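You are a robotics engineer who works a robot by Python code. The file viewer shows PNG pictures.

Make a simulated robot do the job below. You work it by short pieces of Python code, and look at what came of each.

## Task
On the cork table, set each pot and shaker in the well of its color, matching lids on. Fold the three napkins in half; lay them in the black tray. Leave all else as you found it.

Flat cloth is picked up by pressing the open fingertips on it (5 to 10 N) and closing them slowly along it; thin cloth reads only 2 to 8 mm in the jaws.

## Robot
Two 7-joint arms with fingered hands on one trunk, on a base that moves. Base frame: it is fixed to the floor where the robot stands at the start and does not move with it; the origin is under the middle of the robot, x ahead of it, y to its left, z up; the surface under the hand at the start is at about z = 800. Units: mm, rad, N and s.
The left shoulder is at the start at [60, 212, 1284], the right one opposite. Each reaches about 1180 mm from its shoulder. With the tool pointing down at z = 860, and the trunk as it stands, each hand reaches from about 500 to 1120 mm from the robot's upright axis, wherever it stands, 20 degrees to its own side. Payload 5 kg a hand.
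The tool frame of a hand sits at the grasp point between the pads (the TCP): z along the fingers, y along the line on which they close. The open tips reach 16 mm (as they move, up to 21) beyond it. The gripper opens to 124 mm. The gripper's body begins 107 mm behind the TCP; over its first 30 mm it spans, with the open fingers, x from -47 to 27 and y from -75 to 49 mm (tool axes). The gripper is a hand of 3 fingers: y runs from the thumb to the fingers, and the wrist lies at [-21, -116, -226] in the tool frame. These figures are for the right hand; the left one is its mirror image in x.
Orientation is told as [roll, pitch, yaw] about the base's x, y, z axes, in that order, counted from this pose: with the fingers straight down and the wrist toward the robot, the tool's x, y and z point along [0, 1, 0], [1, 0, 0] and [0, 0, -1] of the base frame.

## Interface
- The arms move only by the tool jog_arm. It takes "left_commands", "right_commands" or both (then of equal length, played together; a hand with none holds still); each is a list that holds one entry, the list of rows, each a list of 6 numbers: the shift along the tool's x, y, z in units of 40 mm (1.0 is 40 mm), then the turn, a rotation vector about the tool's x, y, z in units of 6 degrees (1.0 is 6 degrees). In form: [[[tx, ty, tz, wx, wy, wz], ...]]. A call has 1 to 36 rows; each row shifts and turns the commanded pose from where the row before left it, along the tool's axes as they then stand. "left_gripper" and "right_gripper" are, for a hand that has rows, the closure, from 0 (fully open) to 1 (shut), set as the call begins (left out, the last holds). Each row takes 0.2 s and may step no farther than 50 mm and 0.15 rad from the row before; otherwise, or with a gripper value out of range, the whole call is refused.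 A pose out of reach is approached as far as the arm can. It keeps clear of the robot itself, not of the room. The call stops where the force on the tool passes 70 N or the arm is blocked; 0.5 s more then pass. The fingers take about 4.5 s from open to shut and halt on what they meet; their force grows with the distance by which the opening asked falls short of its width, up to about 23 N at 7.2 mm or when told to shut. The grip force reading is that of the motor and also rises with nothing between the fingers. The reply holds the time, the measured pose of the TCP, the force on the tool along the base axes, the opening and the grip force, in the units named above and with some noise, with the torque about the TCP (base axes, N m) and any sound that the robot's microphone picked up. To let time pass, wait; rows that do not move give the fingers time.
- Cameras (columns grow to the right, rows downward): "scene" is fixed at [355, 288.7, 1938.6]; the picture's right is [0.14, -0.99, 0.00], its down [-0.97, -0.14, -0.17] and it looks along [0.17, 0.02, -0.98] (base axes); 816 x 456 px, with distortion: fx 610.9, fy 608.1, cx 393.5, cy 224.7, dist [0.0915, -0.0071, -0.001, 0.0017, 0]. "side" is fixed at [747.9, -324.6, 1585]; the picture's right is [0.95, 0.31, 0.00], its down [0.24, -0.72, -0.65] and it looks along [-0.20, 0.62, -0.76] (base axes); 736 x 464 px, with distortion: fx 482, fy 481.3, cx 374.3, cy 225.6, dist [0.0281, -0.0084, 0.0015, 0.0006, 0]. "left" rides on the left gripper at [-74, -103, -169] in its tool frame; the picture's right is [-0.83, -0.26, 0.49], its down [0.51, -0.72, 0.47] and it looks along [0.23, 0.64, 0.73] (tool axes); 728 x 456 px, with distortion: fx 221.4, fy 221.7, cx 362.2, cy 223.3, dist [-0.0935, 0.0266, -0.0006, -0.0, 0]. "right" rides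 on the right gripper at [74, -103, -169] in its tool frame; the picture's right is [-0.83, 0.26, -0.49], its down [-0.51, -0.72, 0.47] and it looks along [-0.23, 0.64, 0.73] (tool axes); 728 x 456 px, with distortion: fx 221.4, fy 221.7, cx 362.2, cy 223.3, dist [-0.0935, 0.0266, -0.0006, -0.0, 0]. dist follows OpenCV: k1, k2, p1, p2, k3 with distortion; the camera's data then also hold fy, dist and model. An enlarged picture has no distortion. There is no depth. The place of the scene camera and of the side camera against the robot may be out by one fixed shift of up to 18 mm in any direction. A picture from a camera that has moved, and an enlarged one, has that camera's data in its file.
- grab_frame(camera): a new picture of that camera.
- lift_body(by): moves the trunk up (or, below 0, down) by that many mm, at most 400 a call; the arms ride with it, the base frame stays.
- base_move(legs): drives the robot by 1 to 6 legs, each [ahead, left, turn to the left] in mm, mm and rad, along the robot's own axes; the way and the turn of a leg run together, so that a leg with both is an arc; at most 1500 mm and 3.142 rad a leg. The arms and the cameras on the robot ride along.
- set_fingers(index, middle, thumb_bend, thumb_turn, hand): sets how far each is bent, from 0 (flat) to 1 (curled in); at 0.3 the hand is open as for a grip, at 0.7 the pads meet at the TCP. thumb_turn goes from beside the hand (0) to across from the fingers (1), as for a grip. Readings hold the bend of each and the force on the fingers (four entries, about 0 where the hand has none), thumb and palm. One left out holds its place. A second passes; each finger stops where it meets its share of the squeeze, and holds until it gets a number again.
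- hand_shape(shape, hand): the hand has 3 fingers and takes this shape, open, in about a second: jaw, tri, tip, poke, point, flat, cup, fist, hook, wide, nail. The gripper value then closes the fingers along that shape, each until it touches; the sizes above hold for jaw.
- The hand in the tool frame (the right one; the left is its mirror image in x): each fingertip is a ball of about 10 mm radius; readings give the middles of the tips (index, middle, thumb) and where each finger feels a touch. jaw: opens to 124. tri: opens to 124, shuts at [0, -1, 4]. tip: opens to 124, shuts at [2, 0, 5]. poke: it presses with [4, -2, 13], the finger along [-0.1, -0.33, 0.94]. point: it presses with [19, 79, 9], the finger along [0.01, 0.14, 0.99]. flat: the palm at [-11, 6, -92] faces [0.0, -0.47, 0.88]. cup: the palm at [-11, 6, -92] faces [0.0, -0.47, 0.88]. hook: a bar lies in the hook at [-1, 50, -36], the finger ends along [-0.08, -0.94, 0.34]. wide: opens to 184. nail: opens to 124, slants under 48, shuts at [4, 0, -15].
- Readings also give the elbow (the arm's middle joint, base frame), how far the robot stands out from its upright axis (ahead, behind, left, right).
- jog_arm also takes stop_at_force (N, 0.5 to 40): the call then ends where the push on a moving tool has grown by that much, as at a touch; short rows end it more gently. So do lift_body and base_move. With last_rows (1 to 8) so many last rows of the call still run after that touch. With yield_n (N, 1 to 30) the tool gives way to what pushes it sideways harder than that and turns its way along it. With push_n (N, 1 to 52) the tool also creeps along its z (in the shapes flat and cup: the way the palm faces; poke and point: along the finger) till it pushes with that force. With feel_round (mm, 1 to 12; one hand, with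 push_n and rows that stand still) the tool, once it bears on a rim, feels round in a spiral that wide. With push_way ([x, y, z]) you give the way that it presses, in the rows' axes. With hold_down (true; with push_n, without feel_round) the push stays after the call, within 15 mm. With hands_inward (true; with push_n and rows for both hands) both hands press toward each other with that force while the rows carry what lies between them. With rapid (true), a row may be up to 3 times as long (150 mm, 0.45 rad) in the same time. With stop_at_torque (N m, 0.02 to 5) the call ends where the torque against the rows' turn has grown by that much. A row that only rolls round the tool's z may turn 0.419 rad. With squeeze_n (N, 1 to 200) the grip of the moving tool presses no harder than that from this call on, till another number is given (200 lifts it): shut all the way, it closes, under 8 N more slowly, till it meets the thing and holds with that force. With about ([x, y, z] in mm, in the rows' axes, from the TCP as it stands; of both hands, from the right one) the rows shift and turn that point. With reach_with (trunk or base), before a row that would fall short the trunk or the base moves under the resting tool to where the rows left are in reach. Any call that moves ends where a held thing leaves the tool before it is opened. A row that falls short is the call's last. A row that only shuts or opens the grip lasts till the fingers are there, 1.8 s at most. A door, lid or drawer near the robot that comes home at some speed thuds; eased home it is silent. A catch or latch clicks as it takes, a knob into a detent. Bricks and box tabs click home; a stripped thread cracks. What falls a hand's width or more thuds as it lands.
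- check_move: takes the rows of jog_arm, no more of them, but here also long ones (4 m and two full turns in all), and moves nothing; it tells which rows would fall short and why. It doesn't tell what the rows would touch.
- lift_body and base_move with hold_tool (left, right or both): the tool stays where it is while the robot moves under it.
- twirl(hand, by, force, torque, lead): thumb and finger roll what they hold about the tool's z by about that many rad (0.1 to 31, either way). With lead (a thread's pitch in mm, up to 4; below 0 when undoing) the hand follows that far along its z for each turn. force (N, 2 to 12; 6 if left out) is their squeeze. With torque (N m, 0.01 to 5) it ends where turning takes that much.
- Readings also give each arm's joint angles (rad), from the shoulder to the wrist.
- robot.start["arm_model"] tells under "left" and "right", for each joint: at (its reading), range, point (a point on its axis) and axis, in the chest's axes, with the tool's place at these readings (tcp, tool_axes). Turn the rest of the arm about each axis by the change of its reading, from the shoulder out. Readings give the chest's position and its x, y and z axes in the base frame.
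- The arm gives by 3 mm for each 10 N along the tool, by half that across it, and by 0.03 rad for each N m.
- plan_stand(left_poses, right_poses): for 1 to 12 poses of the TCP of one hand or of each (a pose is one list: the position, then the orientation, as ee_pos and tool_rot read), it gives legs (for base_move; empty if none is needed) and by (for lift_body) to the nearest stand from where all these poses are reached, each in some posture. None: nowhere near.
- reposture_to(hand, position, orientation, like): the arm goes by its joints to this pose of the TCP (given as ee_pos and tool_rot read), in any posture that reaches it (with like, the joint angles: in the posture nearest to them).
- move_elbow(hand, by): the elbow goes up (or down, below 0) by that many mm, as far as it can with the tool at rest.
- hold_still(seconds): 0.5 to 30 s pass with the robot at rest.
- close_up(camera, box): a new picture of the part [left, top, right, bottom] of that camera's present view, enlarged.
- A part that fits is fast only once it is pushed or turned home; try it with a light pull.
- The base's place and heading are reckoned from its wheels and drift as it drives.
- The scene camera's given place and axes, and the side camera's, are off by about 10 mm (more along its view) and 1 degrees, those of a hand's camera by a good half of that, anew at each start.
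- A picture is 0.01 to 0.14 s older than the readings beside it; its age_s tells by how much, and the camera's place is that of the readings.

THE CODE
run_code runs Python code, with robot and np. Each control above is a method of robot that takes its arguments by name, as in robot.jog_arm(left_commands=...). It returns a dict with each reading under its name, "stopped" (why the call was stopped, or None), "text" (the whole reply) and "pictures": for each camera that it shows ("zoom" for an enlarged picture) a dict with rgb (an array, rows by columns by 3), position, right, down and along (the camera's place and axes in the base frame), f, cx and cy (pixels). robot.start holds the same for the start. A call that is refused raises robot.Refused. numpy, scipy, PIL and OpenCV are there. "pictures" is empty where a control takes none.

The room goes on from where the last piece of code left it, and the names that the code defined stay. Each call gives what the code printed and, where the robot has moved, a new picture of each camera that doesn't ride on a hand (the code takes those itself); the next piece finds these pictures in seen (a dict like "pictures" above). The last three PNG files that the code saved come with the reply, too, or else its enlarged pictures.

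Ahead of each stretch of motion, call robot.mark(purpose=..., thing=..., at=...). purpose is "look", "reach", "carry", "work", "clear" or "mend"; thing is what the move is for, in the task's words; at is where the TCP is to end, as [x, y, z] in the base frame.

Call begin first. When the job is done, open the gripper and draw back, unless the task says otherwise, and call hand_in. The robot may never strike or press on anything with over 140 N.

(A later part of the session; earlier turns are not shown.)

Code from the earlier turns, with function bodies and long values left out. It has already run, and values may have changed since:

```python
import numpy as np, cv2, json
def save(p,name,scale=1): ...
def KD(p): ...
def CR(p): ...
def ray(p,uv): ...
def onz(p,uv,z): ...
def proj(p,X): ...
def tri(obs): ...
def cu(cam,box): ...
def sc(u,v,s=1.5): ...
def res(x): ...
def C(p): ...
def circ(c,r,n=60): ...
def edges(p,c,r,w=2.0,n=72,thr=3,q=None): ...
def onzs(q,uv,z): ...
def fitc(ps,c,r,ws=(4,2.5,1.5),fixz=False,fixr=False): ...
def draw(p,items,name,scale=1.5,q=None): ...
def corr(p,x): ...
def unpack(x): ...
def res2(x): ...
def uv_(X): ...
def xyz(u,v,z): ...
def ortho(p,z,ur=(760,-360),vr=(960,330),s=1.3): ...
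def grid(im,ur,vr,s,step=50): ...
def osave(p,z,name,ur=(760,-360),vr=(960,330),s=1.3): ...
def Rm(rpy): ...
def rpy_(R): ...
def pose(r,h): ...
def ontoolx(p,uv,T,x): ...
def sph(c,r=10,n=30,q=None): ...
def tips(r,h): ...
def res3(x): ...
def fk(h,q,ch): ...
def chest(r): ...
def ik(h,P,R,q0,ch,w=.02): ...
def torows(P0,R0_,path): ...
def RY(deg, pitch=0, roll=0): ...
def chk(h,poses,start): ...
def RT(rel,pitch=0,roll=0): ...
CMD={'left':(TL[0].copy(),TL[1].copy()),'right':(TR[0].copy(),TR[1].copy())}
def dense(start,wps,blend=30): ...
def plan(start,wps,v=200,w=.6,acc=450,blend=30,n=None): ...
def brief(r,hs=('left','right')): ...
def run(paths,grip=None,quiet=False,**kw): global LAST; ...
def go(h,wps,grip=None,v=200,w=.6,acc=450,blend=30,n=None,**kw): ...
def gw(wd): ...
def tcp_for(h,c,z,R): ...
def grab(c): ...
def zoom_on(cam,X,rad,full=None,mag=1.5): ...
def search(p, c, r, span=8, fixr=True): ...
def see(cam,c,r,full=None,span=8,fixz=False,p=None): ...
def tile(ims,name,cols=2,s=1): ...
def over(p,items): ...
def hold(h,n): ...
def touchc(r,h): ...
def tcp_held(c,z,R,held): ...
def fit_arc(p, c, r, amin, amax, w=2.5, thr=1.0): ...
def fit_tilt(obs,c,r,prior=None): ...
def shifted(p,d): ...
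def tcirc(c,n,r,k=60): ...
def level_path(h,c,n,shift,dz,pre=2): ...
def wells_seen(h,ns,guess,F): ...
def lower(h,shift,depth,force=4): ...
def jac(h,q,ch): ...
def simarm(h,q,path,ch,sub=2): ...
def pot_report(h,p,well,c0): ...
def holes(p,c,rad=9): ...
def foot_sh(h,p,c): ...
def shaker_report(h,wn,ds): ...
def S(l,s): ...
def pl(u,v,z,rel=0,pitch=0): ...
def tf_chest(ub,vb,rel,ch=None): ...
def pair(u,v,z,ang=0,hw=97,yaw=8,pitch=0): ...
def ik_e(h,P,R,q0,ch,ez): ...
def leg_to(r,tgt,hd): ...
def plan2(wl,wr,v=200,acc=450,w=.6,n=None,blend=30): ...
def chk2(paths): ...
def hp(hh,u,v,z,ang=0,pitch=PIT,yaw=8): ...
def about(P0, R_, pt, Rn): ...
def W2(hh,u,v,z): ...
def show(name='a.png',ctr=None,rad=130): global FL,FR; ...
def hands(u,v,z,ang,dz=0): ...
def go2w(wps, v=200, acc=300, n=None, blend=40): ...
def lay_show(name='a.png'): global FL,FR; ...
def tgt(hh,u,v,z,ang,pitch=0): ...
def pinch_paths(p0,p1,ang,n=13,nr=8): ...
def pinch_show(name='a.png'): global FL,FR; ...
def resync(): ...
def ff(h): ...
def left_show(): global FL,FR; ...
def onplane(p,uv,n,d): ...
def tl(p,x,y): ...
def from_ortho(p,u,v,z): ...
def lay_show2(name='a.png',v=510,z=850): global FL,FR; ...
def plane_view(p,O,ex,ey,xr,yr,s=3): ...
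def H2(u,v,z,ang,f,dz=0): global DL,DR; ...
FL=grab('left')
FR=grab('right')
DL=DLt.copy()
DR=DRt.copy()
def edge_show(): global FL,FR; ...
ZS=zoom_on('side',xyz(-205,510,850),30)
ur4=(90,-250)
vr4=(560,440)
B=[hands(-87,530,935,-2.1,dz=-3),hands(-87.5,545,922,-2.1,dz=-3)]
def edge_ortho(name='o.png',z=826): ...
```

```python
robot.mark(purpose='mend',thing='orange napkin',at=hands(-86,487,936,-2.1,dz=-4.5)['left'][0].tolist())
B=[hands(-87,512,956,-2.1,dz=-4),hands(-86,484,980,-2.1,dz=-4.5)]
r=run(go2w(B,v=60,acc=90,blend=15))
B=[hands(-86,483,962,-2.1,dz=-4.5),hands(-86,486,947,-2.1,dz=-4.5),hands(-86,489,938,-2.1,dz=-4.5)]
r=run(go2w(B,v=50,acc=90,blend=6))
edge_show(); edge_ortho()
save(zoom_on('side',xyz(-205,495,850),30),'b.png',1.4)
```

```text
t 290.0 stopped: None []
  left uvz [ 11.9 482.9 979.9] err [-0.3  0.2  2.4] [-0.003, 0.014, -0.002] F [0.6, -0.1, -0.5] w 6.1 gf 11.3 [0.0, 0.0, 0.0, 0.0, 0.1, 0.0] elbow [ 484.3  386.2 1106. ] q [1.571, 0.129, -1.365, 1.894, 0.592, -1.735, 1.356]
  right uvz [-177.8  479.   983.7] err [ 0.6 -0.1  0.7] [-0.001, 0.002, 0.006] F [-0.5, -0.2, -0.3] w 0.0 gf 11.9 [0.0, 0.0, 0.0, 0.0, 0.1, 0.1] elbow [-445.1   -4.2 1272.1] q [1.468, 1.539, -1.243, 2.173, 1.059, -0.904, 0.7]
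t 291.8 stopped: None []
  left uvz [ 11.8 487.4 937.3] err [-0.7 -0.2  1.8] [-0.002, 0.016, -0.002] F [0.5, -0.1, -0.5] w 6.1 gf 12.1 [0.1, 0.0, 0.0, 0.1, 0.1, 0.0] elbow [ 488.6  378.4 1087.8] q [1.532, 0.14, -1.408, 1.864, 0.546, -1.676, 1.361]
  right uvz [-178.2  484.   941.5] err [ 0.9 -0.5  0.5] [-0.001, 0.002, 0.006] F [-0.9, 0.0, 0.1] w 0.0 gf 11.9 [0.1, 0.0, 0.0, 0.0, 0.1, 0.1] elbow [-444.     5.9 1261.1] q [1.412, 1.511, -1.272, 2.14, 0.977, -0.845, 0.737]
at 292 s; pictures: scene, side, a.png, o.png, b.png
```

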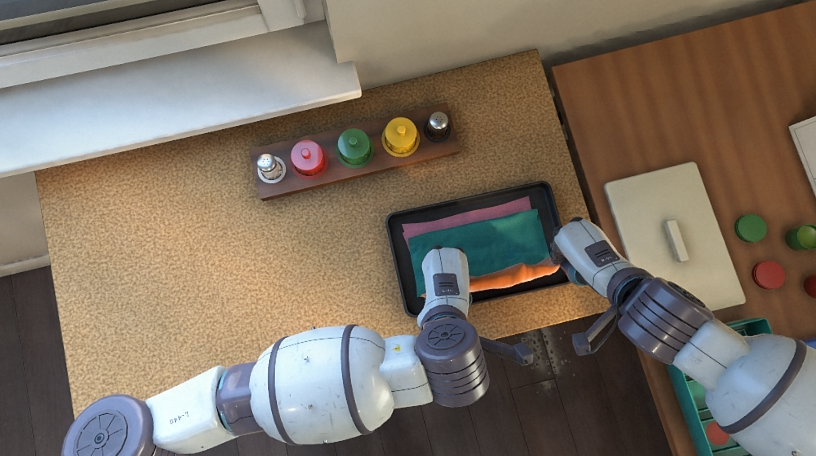

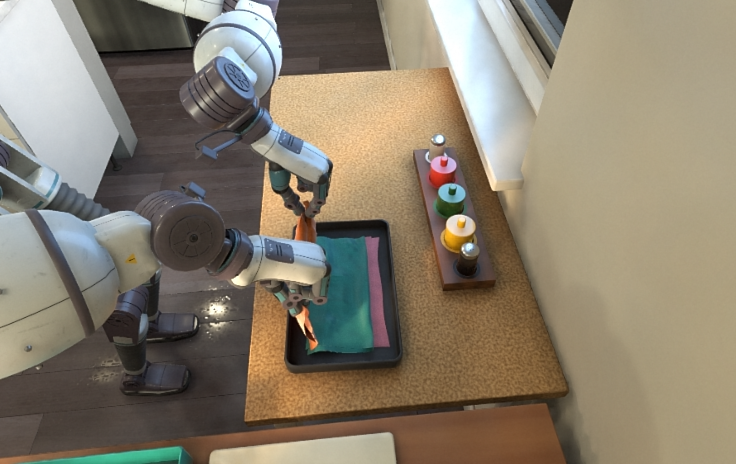

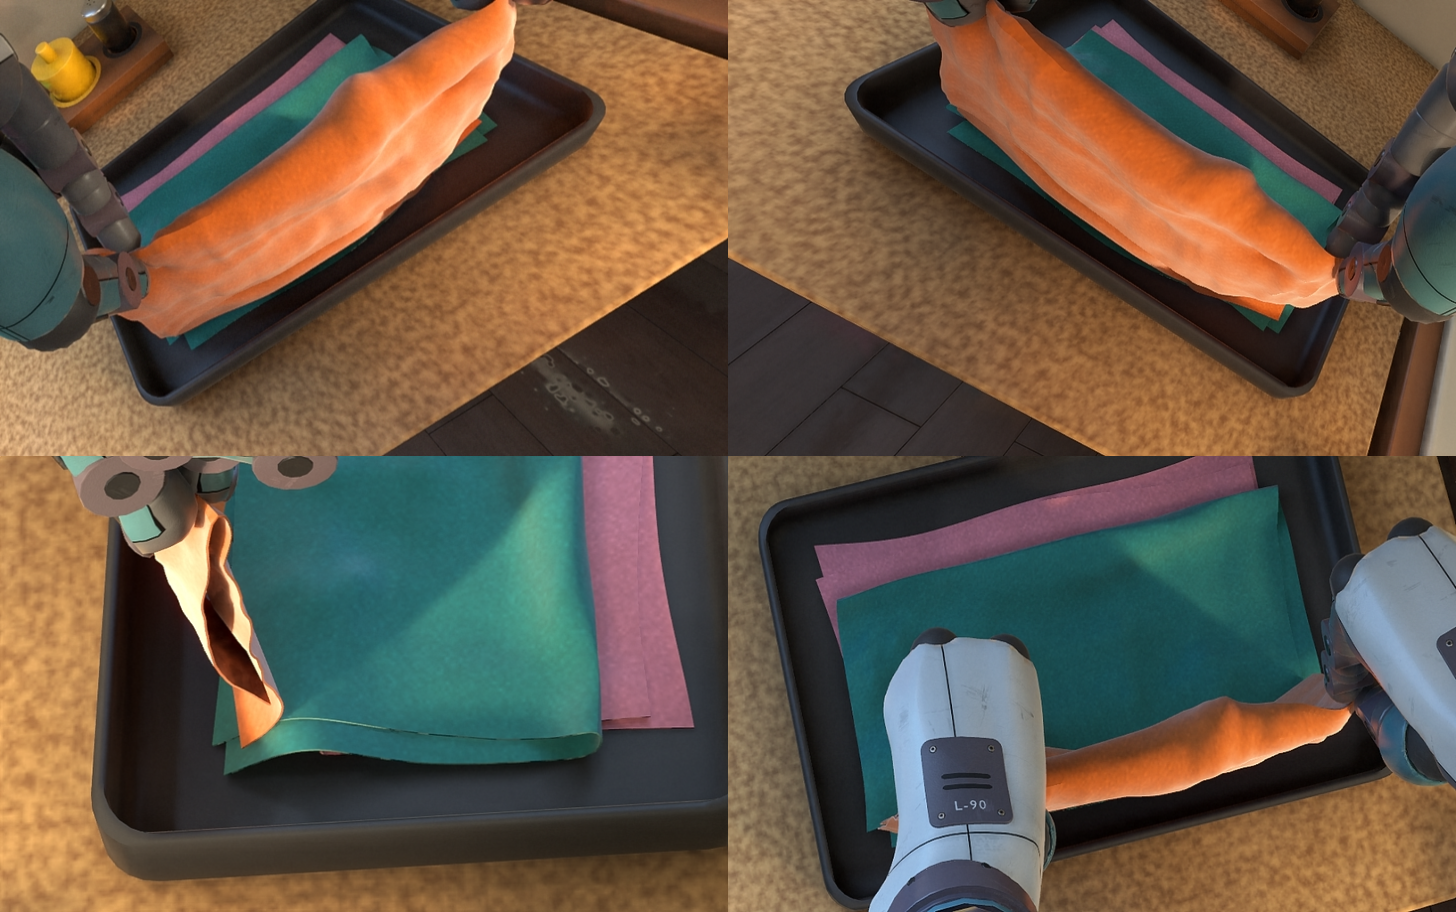

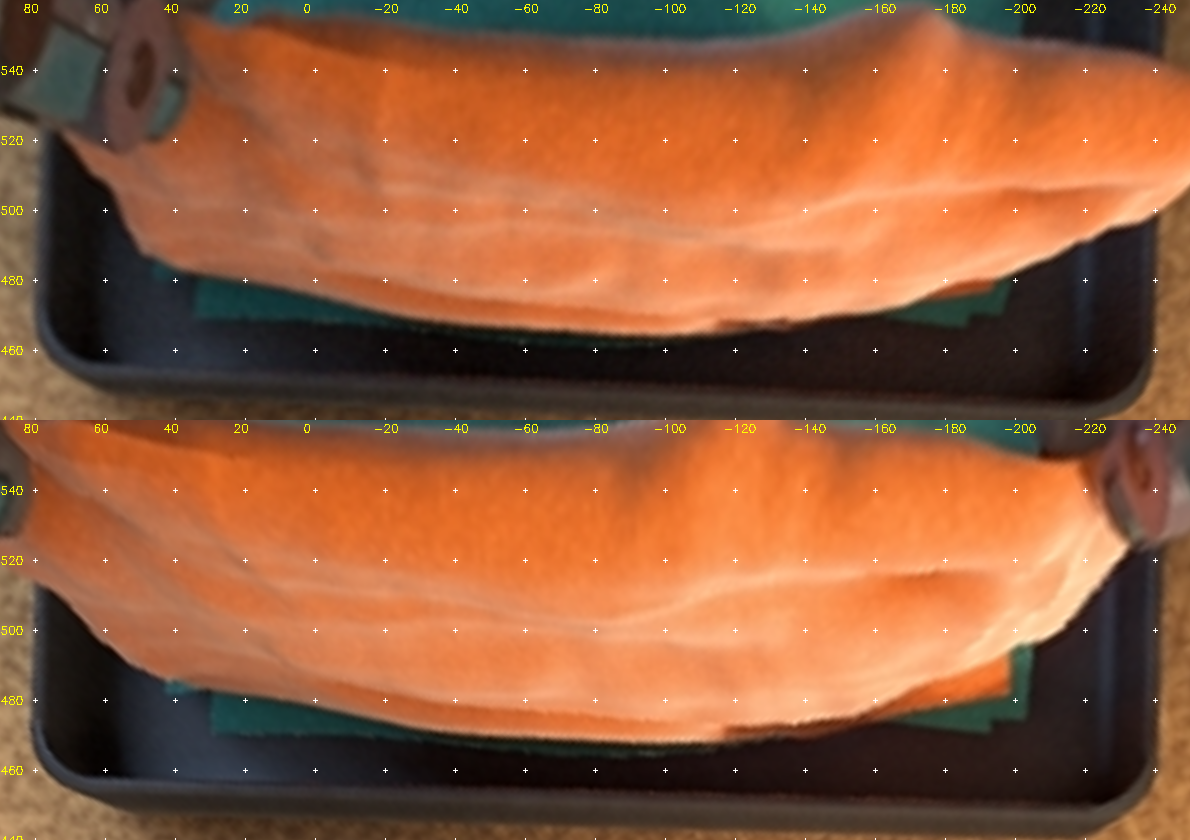

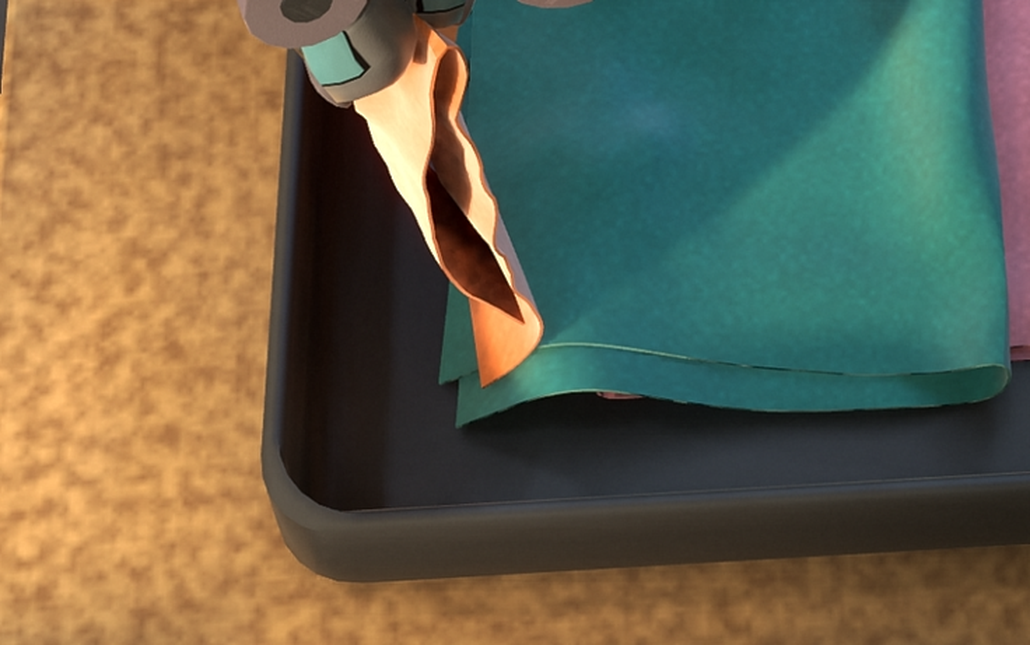

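```python
robot.mark(purpose='carry',thing='orange napkin',at=hands(-89,590,853,-2.1)['left'][0].tolist())
B=[hands(-86.3,494,933,-2.1,dz=-7),hands(-86.7,506,930,-2.1,dz=-7),hands(-87,520,922,-2.1,dz=-6)]
r=run(go2w(B,v=50,acc=100,blend=6))
edge_show(); edge_ortho()
save(zoom_on('side',xyz(-205,500,850),32),'b.png',1.4)
```

```text
t 294.2 stopped: None []
  left uvz [ 11.  518.4 919.5] err [-0.8  0.1  1.5] [-0.003, 0.014, -0.002] F [0.0, -0.4, -0.2] w 6.1 gf 11.6 [0.1, 0.0, 0.1, 0.1, 0.1, 0.1] elbow [ 489.5  376.5 1087.1] q [1.527, 0.141, -1.415, 1.785, 0.538, -1.602, 1.325]
  right uvz [-179.3  515.4  926.8] err [ 1.3 -0.4  0.3] [0.002, -0.004, -0.003] F [-0.6, 0.1, 0.0] w 0.0 gf 12.1 [0.0, 0.1, 0.0, 0.1, 0.0, 0.0] elbow [-438.9   32.3 1244. ] q [1.401, 1.445, -1.269, 2.065, 0.96, -0.841, 0.731]
at 294 s; pictures: scene, side, a.png, o.png, b.png
```

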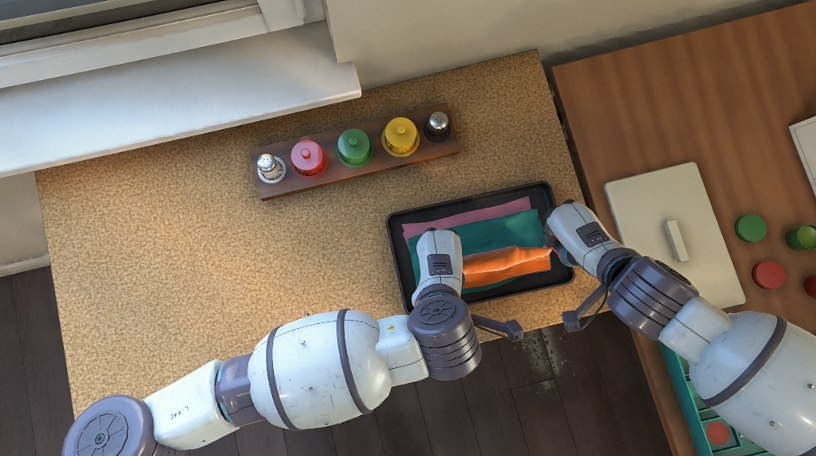

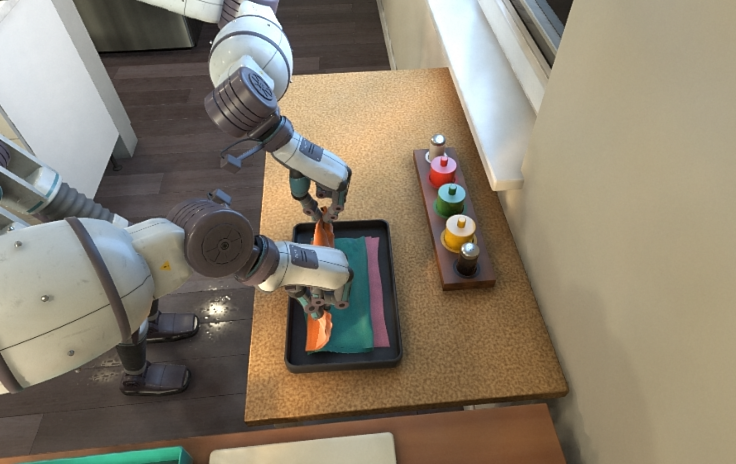

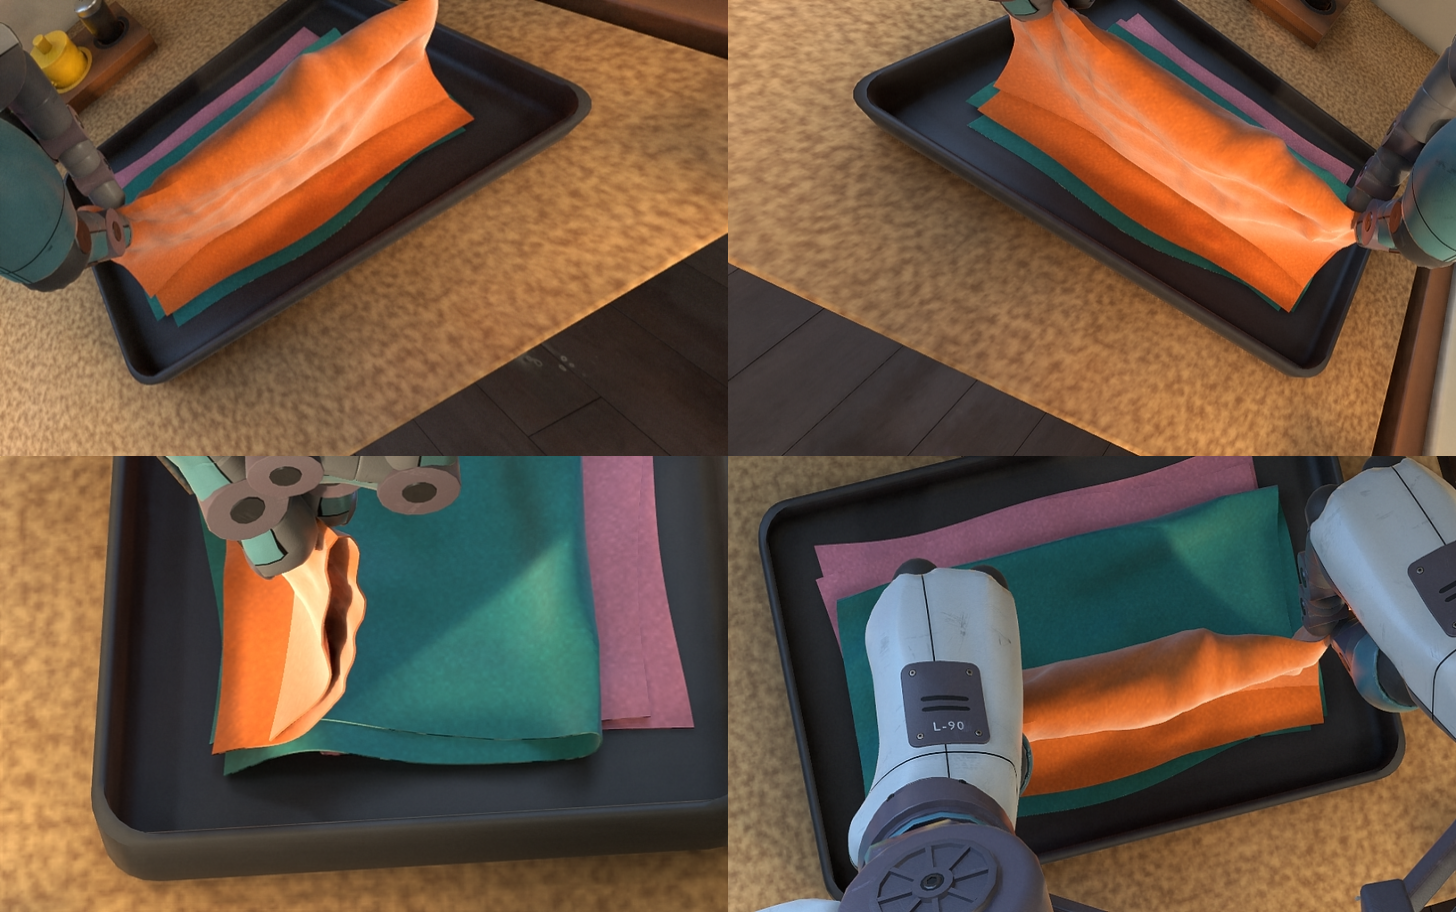

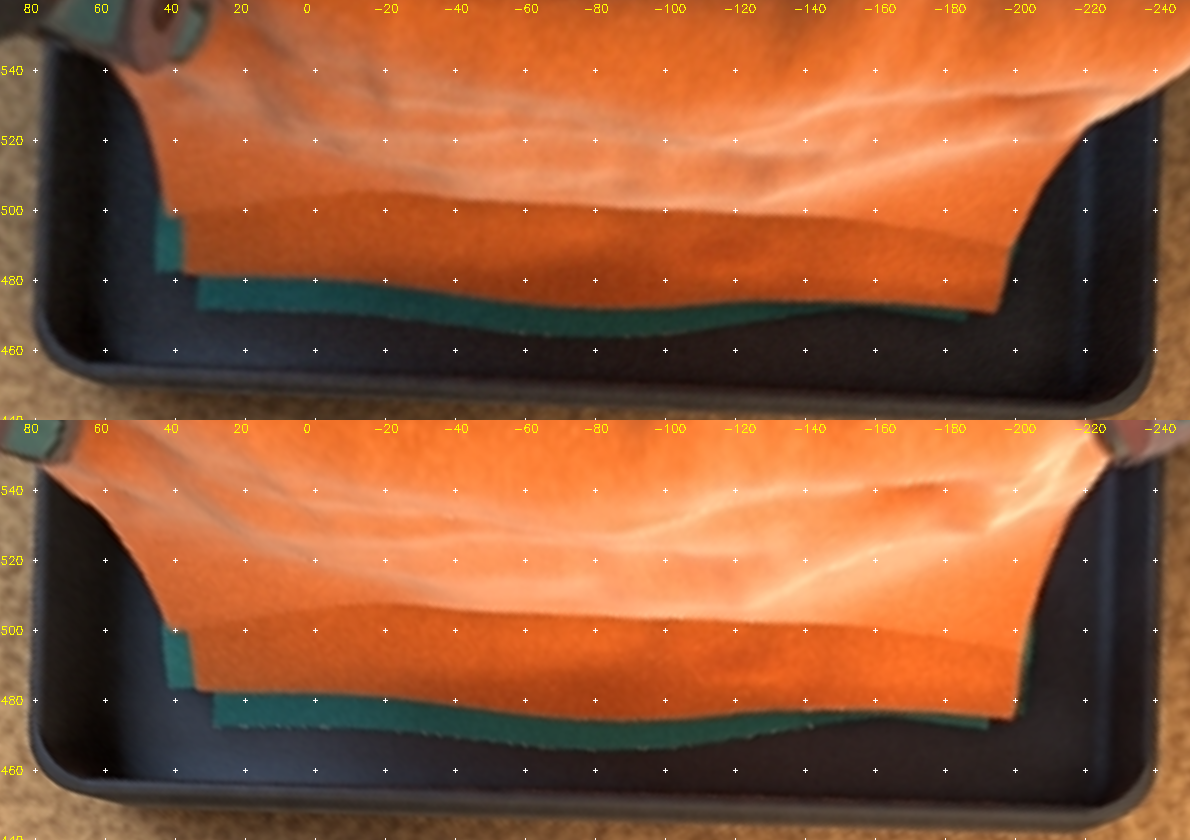

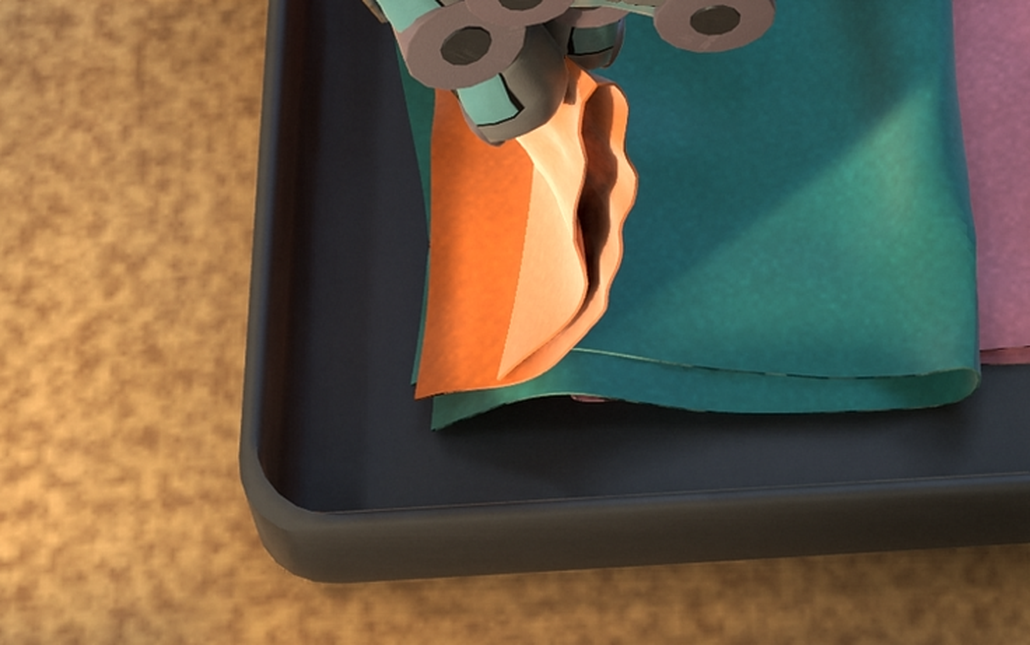

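```python
B=[hands(-87,519,904,-2.1,dz=-5)]
r=run(go2w(B,v=50,acc=100,blend=6))
edge_show(); edge_ortho()
save(zoom_on('side',xyz(-205,500,850),32),'b.png',1.4)
```

```text
t 295.6 stopped: None []
  left uvz [ 11.2 517.6 901.9] err [-0.7  0.4  0.9] [-0.003, 0.014, -0.002] F [0.2, 0.0, -0.2] w 6.1 gf 11.7 [0.0, 0.0, 0.0, 0.0, 0.0, 0.0] elbow [ 490.   372.4 1078.1] q [1.506, 0.143, -1.429, 1.773, 0.515, -1.581, 1.328]
  right uvz [-179.1  514.7  908.2] err [ 1.5 -0.1  0.7] [0.002, -0.004, -0.003] F [-0.5, -0.1, 0.1] w 0.0 gf 12.3 [0.2, 0.0, 0.1, 0.1, 0.0, 0.0] elbow [-438.4   35.6 1242.9] q [1.428, 1.436, -1.339, 2.051, 0.923, -0.808, 0.757]
at 296 s; pictures: scene, side, a.png, o.png, b.png
```

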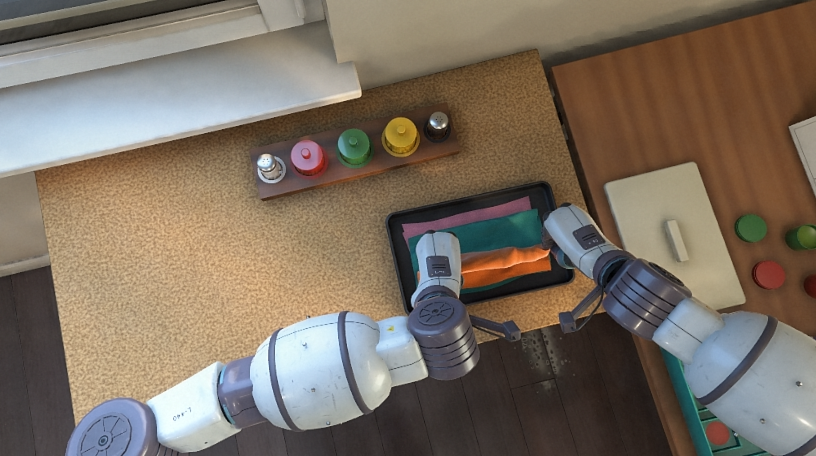

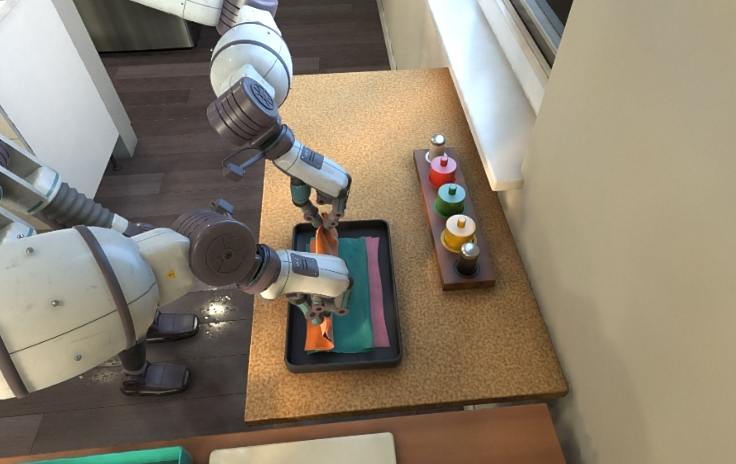

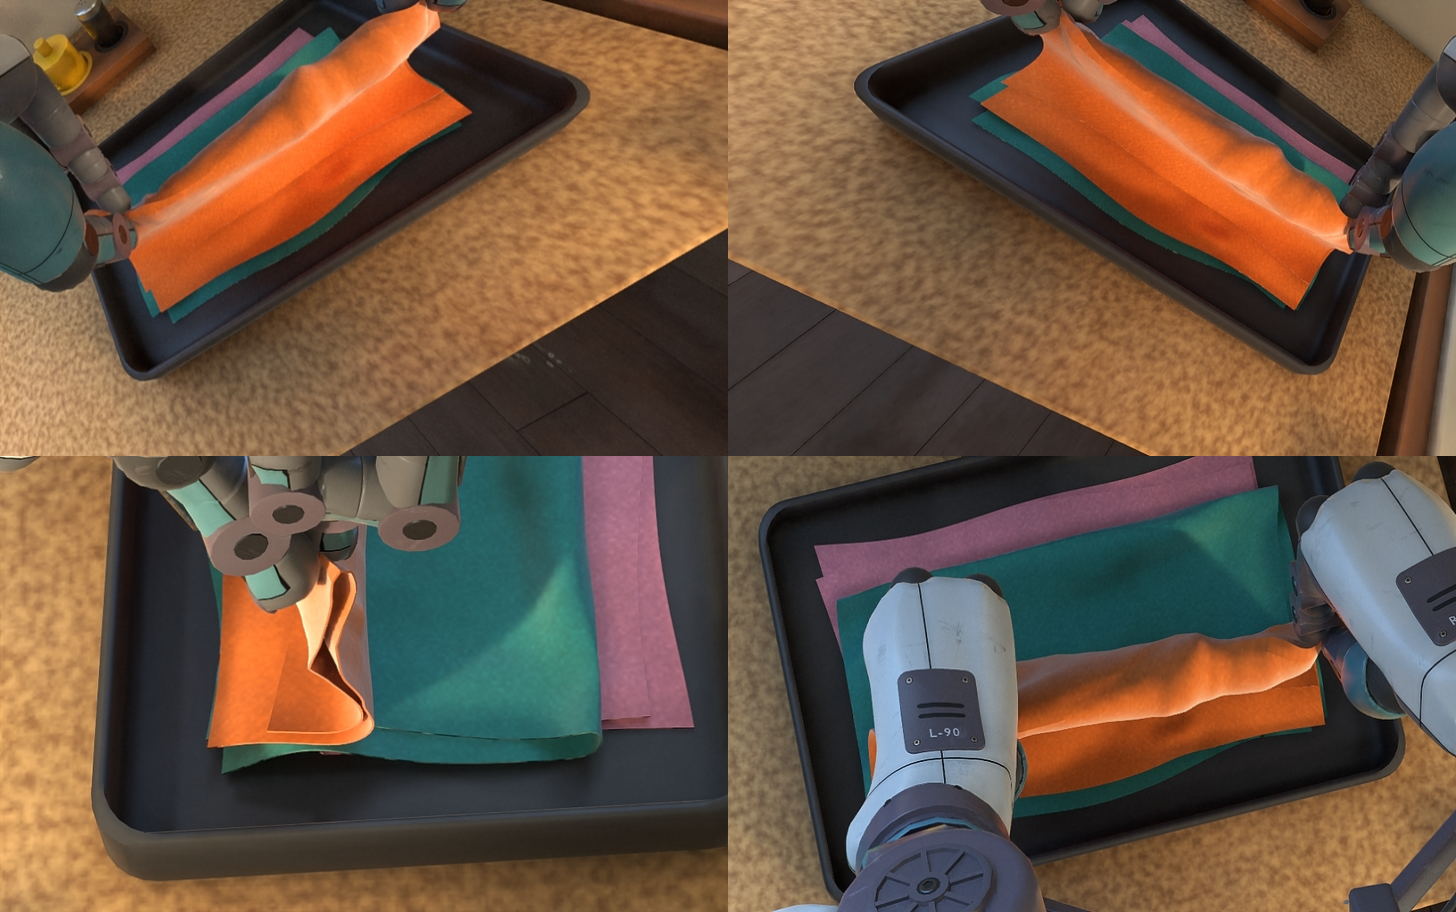

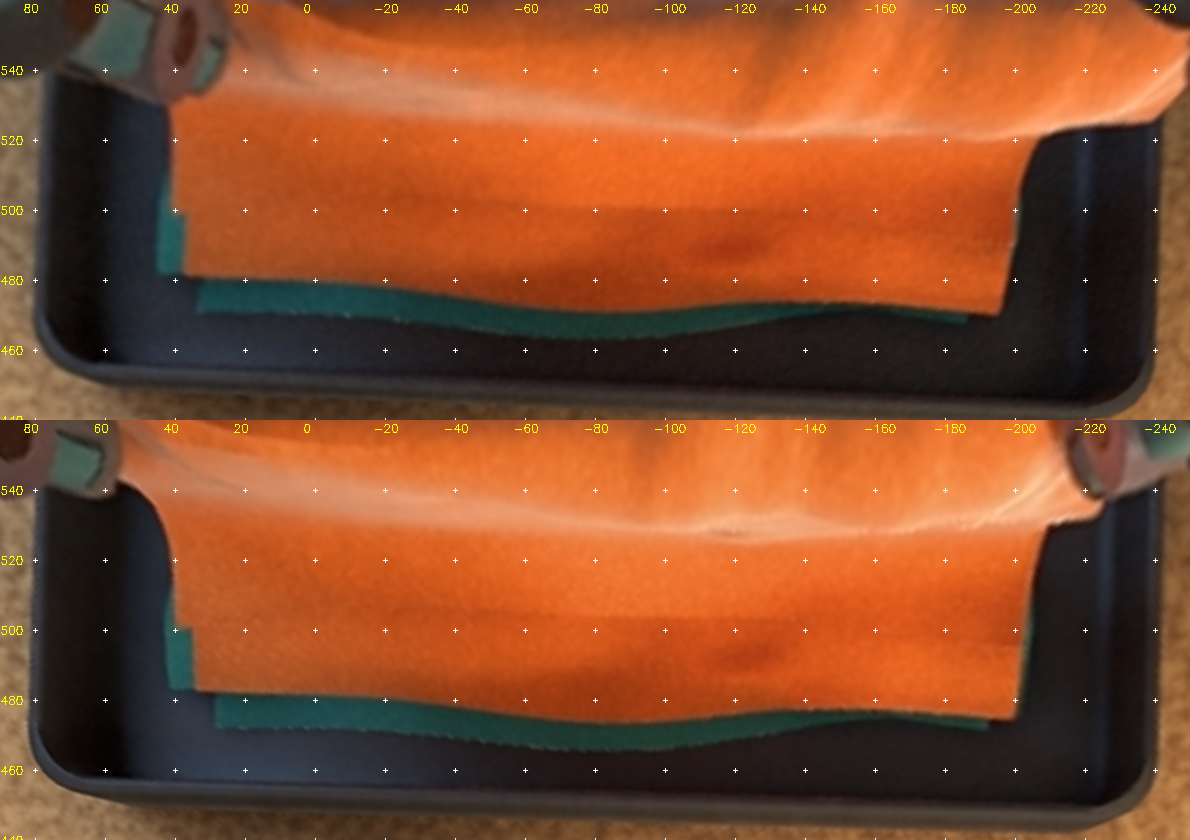

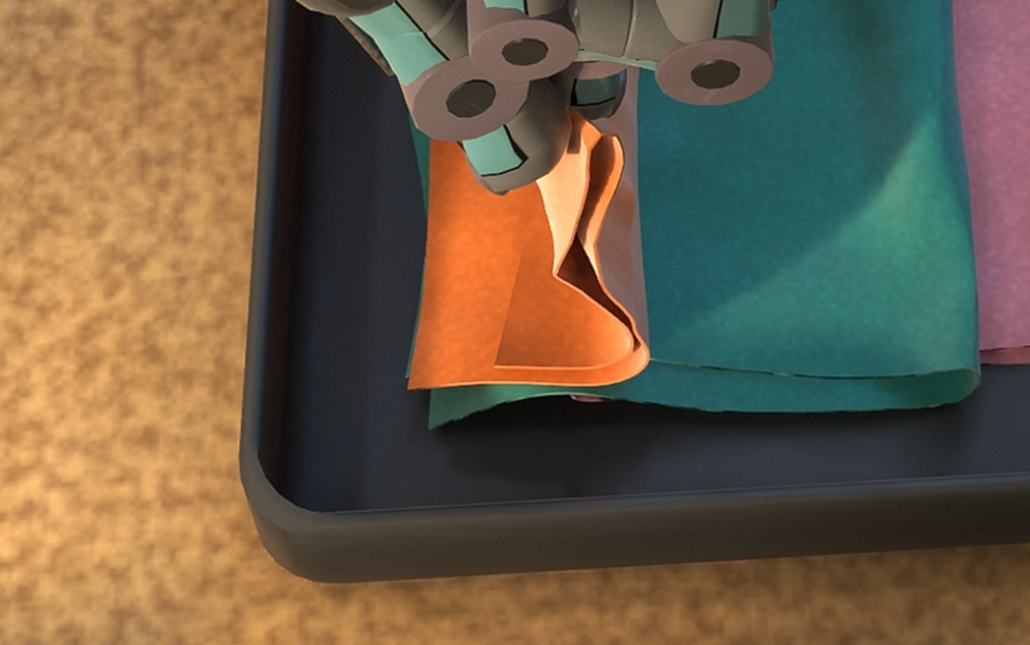

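```python
B=[hands(-88,546,887,-2.1,dz=-4),hands(-89,572,868,-2.1,dz=-2.5),hands(-89.5,590,853,-2.1,dz=-1.5)]
r=run(go2w(B,v=75,acc=120,blend=12))
lay_show2('a.png',550,830)
```

```text
t 298.0 stopped: None []
  left uvz [  8.1 587.2 853.7] err [-1.7 -0.7  0.2] [-0.003, 0.014, -0.002] F [0.4, -0.3, -0.4] w 6.1 gf 11.6 [0.0, 0.0, 0.0, 0.1, 0.0, 0.0] elbow [ 477.8  370.5 1070. ] q [1.494, 0.119, -1.436, 1.564, 0.503, -1.414, 1.243]
  right uvz [-181.4  585.4  853.6] err [ 1.1 -0.   0.6] [0.001, -0.003, -0.003] F [-1.1, 0.1, 0.0] w 0.0 gf 11.6 [0.0, 0.0, 0.0, 0.0, 0.0, 0.1] elbow [-416.8   97.3 1203.8] q [1.431, 1.279, -1.374, 1.836, 0.918, -0.754, 0.703]
at 298 s; pictures: scene, side, a.png
```

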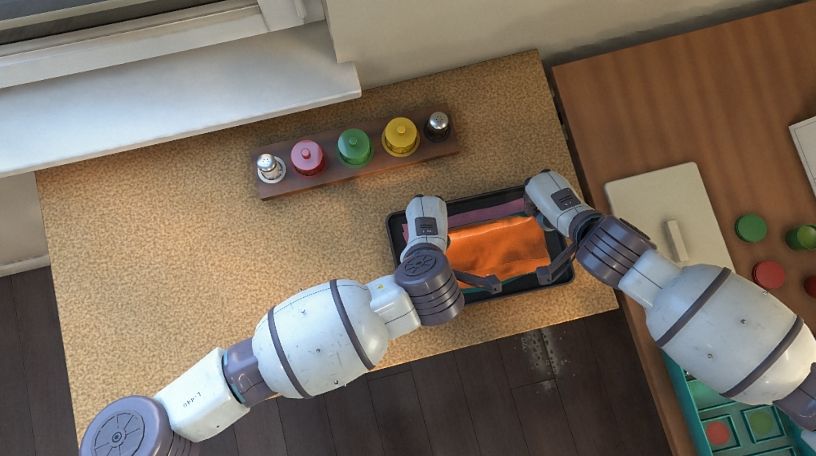

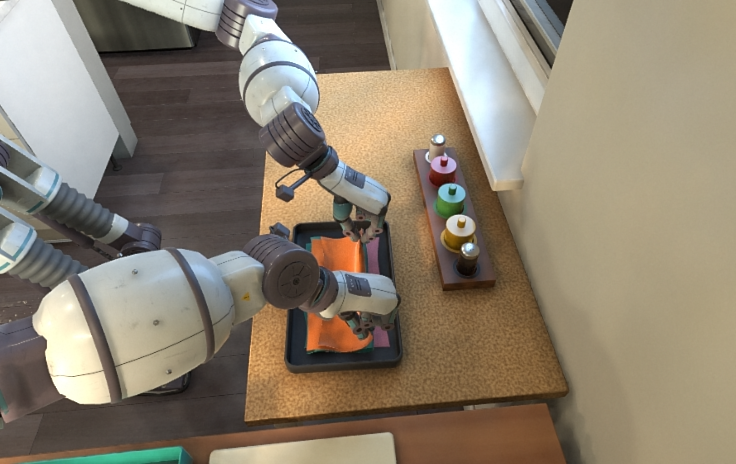

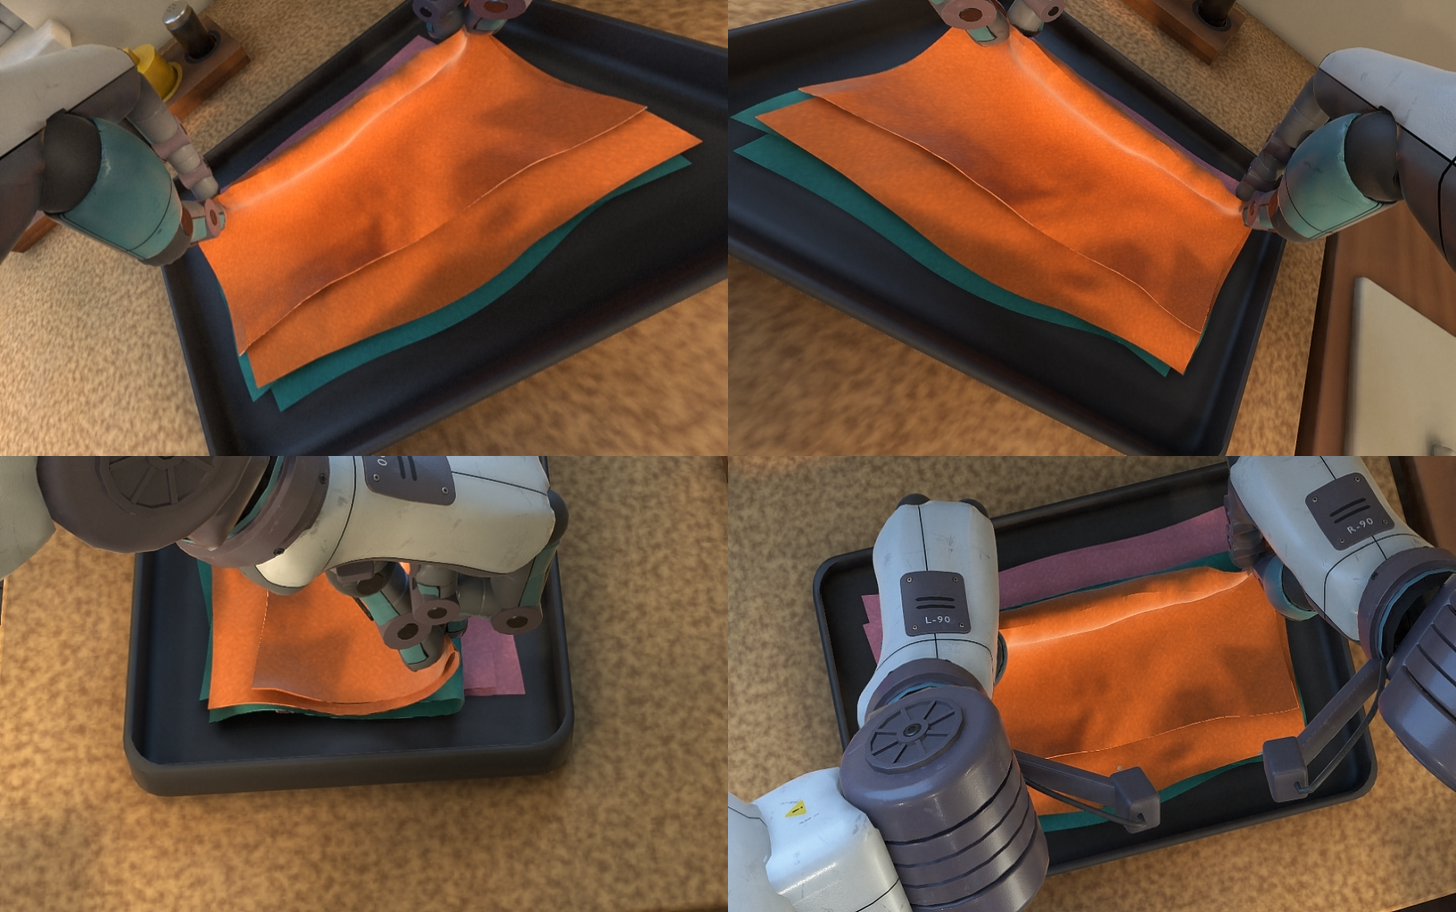

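```python
E=hands(-89.7,594,851,-2.1,dz=-1)
robot.mark(purpose='clear',thing='orange napkin',at=(E['left'][0]+[0,0,60]).tolist())
r=run(go2w([E],v=40,acc=130))
r=run({h:hold(h,5) for h in CMD},grip=gw(30))
lay_show2('a.png',555,830)
```

```text
t 298.7 stopped: None []
  left uvz [  8.7 592.3 852.3] err [-1.   0.4  0.3] [-0.003, 0.014, -0.002] F [0.3, -0.3, -0.4] w 6.1 gf 11.8 [0.1, 0.0, 0.0, 0.0, 0.0, 0.1] elbow [ 477.4  371.4 1074.1] q [1.499, 0.117, -1.445, 1.55, 0.51, -1.4, 1.244]
  right uvz [-181.1  589.6  851. ] err [1.  0.5 0.5] [0.001, -0.003, -0.003] F [-0.7, 0.0, 0.0] w 0.0 gf 12.3 [0.1, 0.0, 0.1, 0.1, 0.0, 0.0] elbow [-415.1  101.  1202.1] q [1.429, 1.271, -1.375, 1.822, 0.918, -0.75, 0.7]
t 300.5 stopped: None []
  left uvz [  8.7 591.8 852.5] err [-1.5  0.2  0.5] [-0.003, 0.014, -0.002] F [0.6, -0.2, -0.6] w 31.5 gf 0.0 [0.0, 0.1, 0.1, 0.1, 0.0, 0.1] elbow [ 477.4  371.4 1074.1] q [1.499, 0.119, -1.445, 1.55, 0.51, -1.4, 1.244]
  right uvz [-181.5  589.3  851.3] err [ 0.9 -0.   0.8] [0.002, -0.004, -0.003] F [-0.6, -0.1, 0.0] w 32.7 gf 0.1 [0.2, 0.0, 0.0, 0.0, 0.0, 0.0] elbow [-414.7  100.1 1201.9] q [1.429, 1.271, -1.375, 1.822, 0.918, -0.75, 0.7]
at 301 s; pictures: scene, side, a.png
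```

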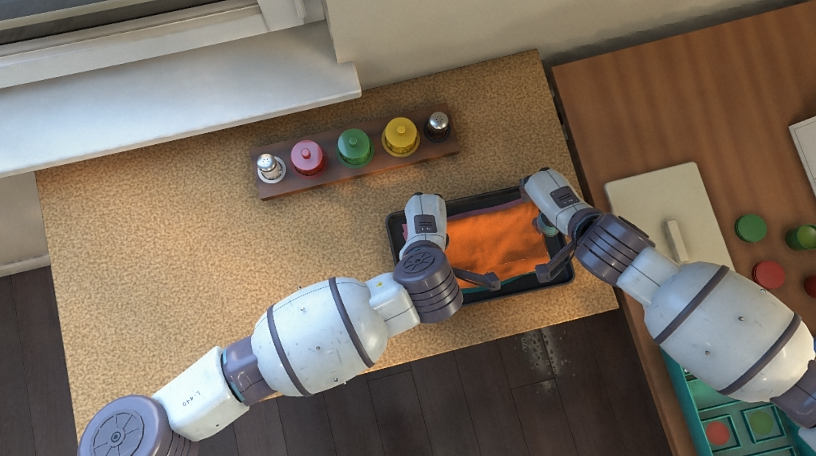

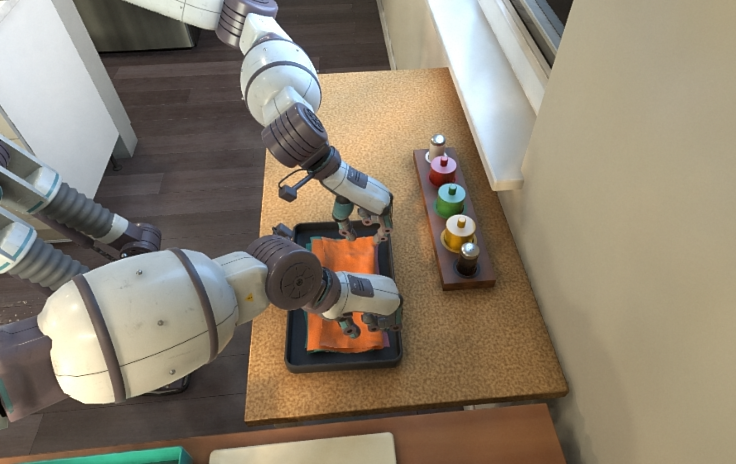

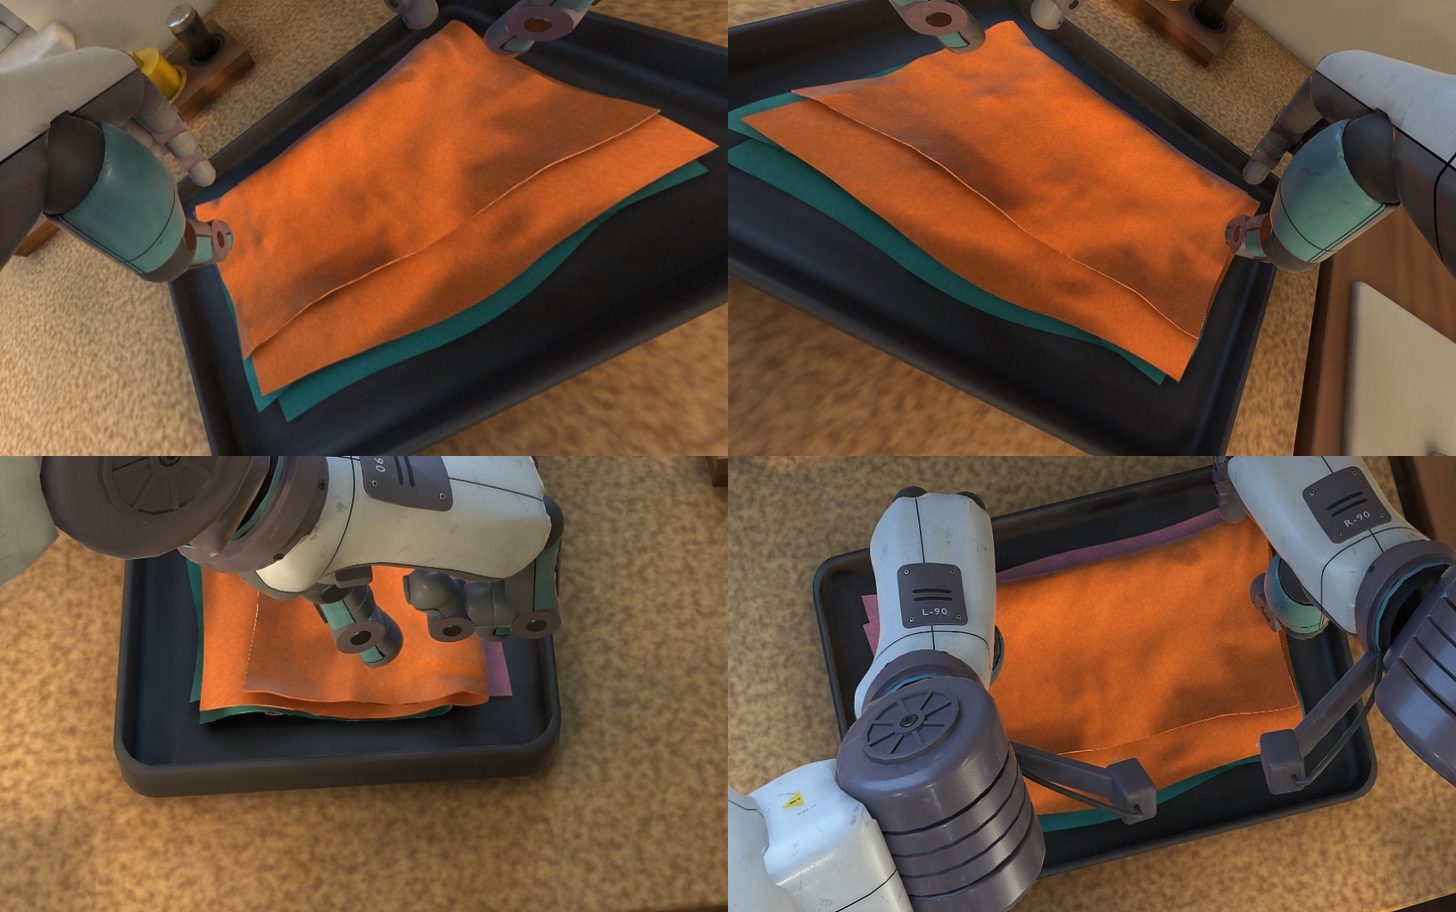

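```python
ur5=(90,-250);vr5=(650,445)
save(np.vstack([grid(ortho(shifted(FL,DL),828,ur5,vr5,2.6),ur5,vr5,2.6,20),grid(ortho(shifted(FR,DR),828,ur5,vr5,2.6),ur5,vr5,2.6,20)]),'o.png')
save(zoom_on('side',xyz(-200,545,822),55),'b.png',1.6)
```

```text
at 301 s; pictures: o.png, b.png
```

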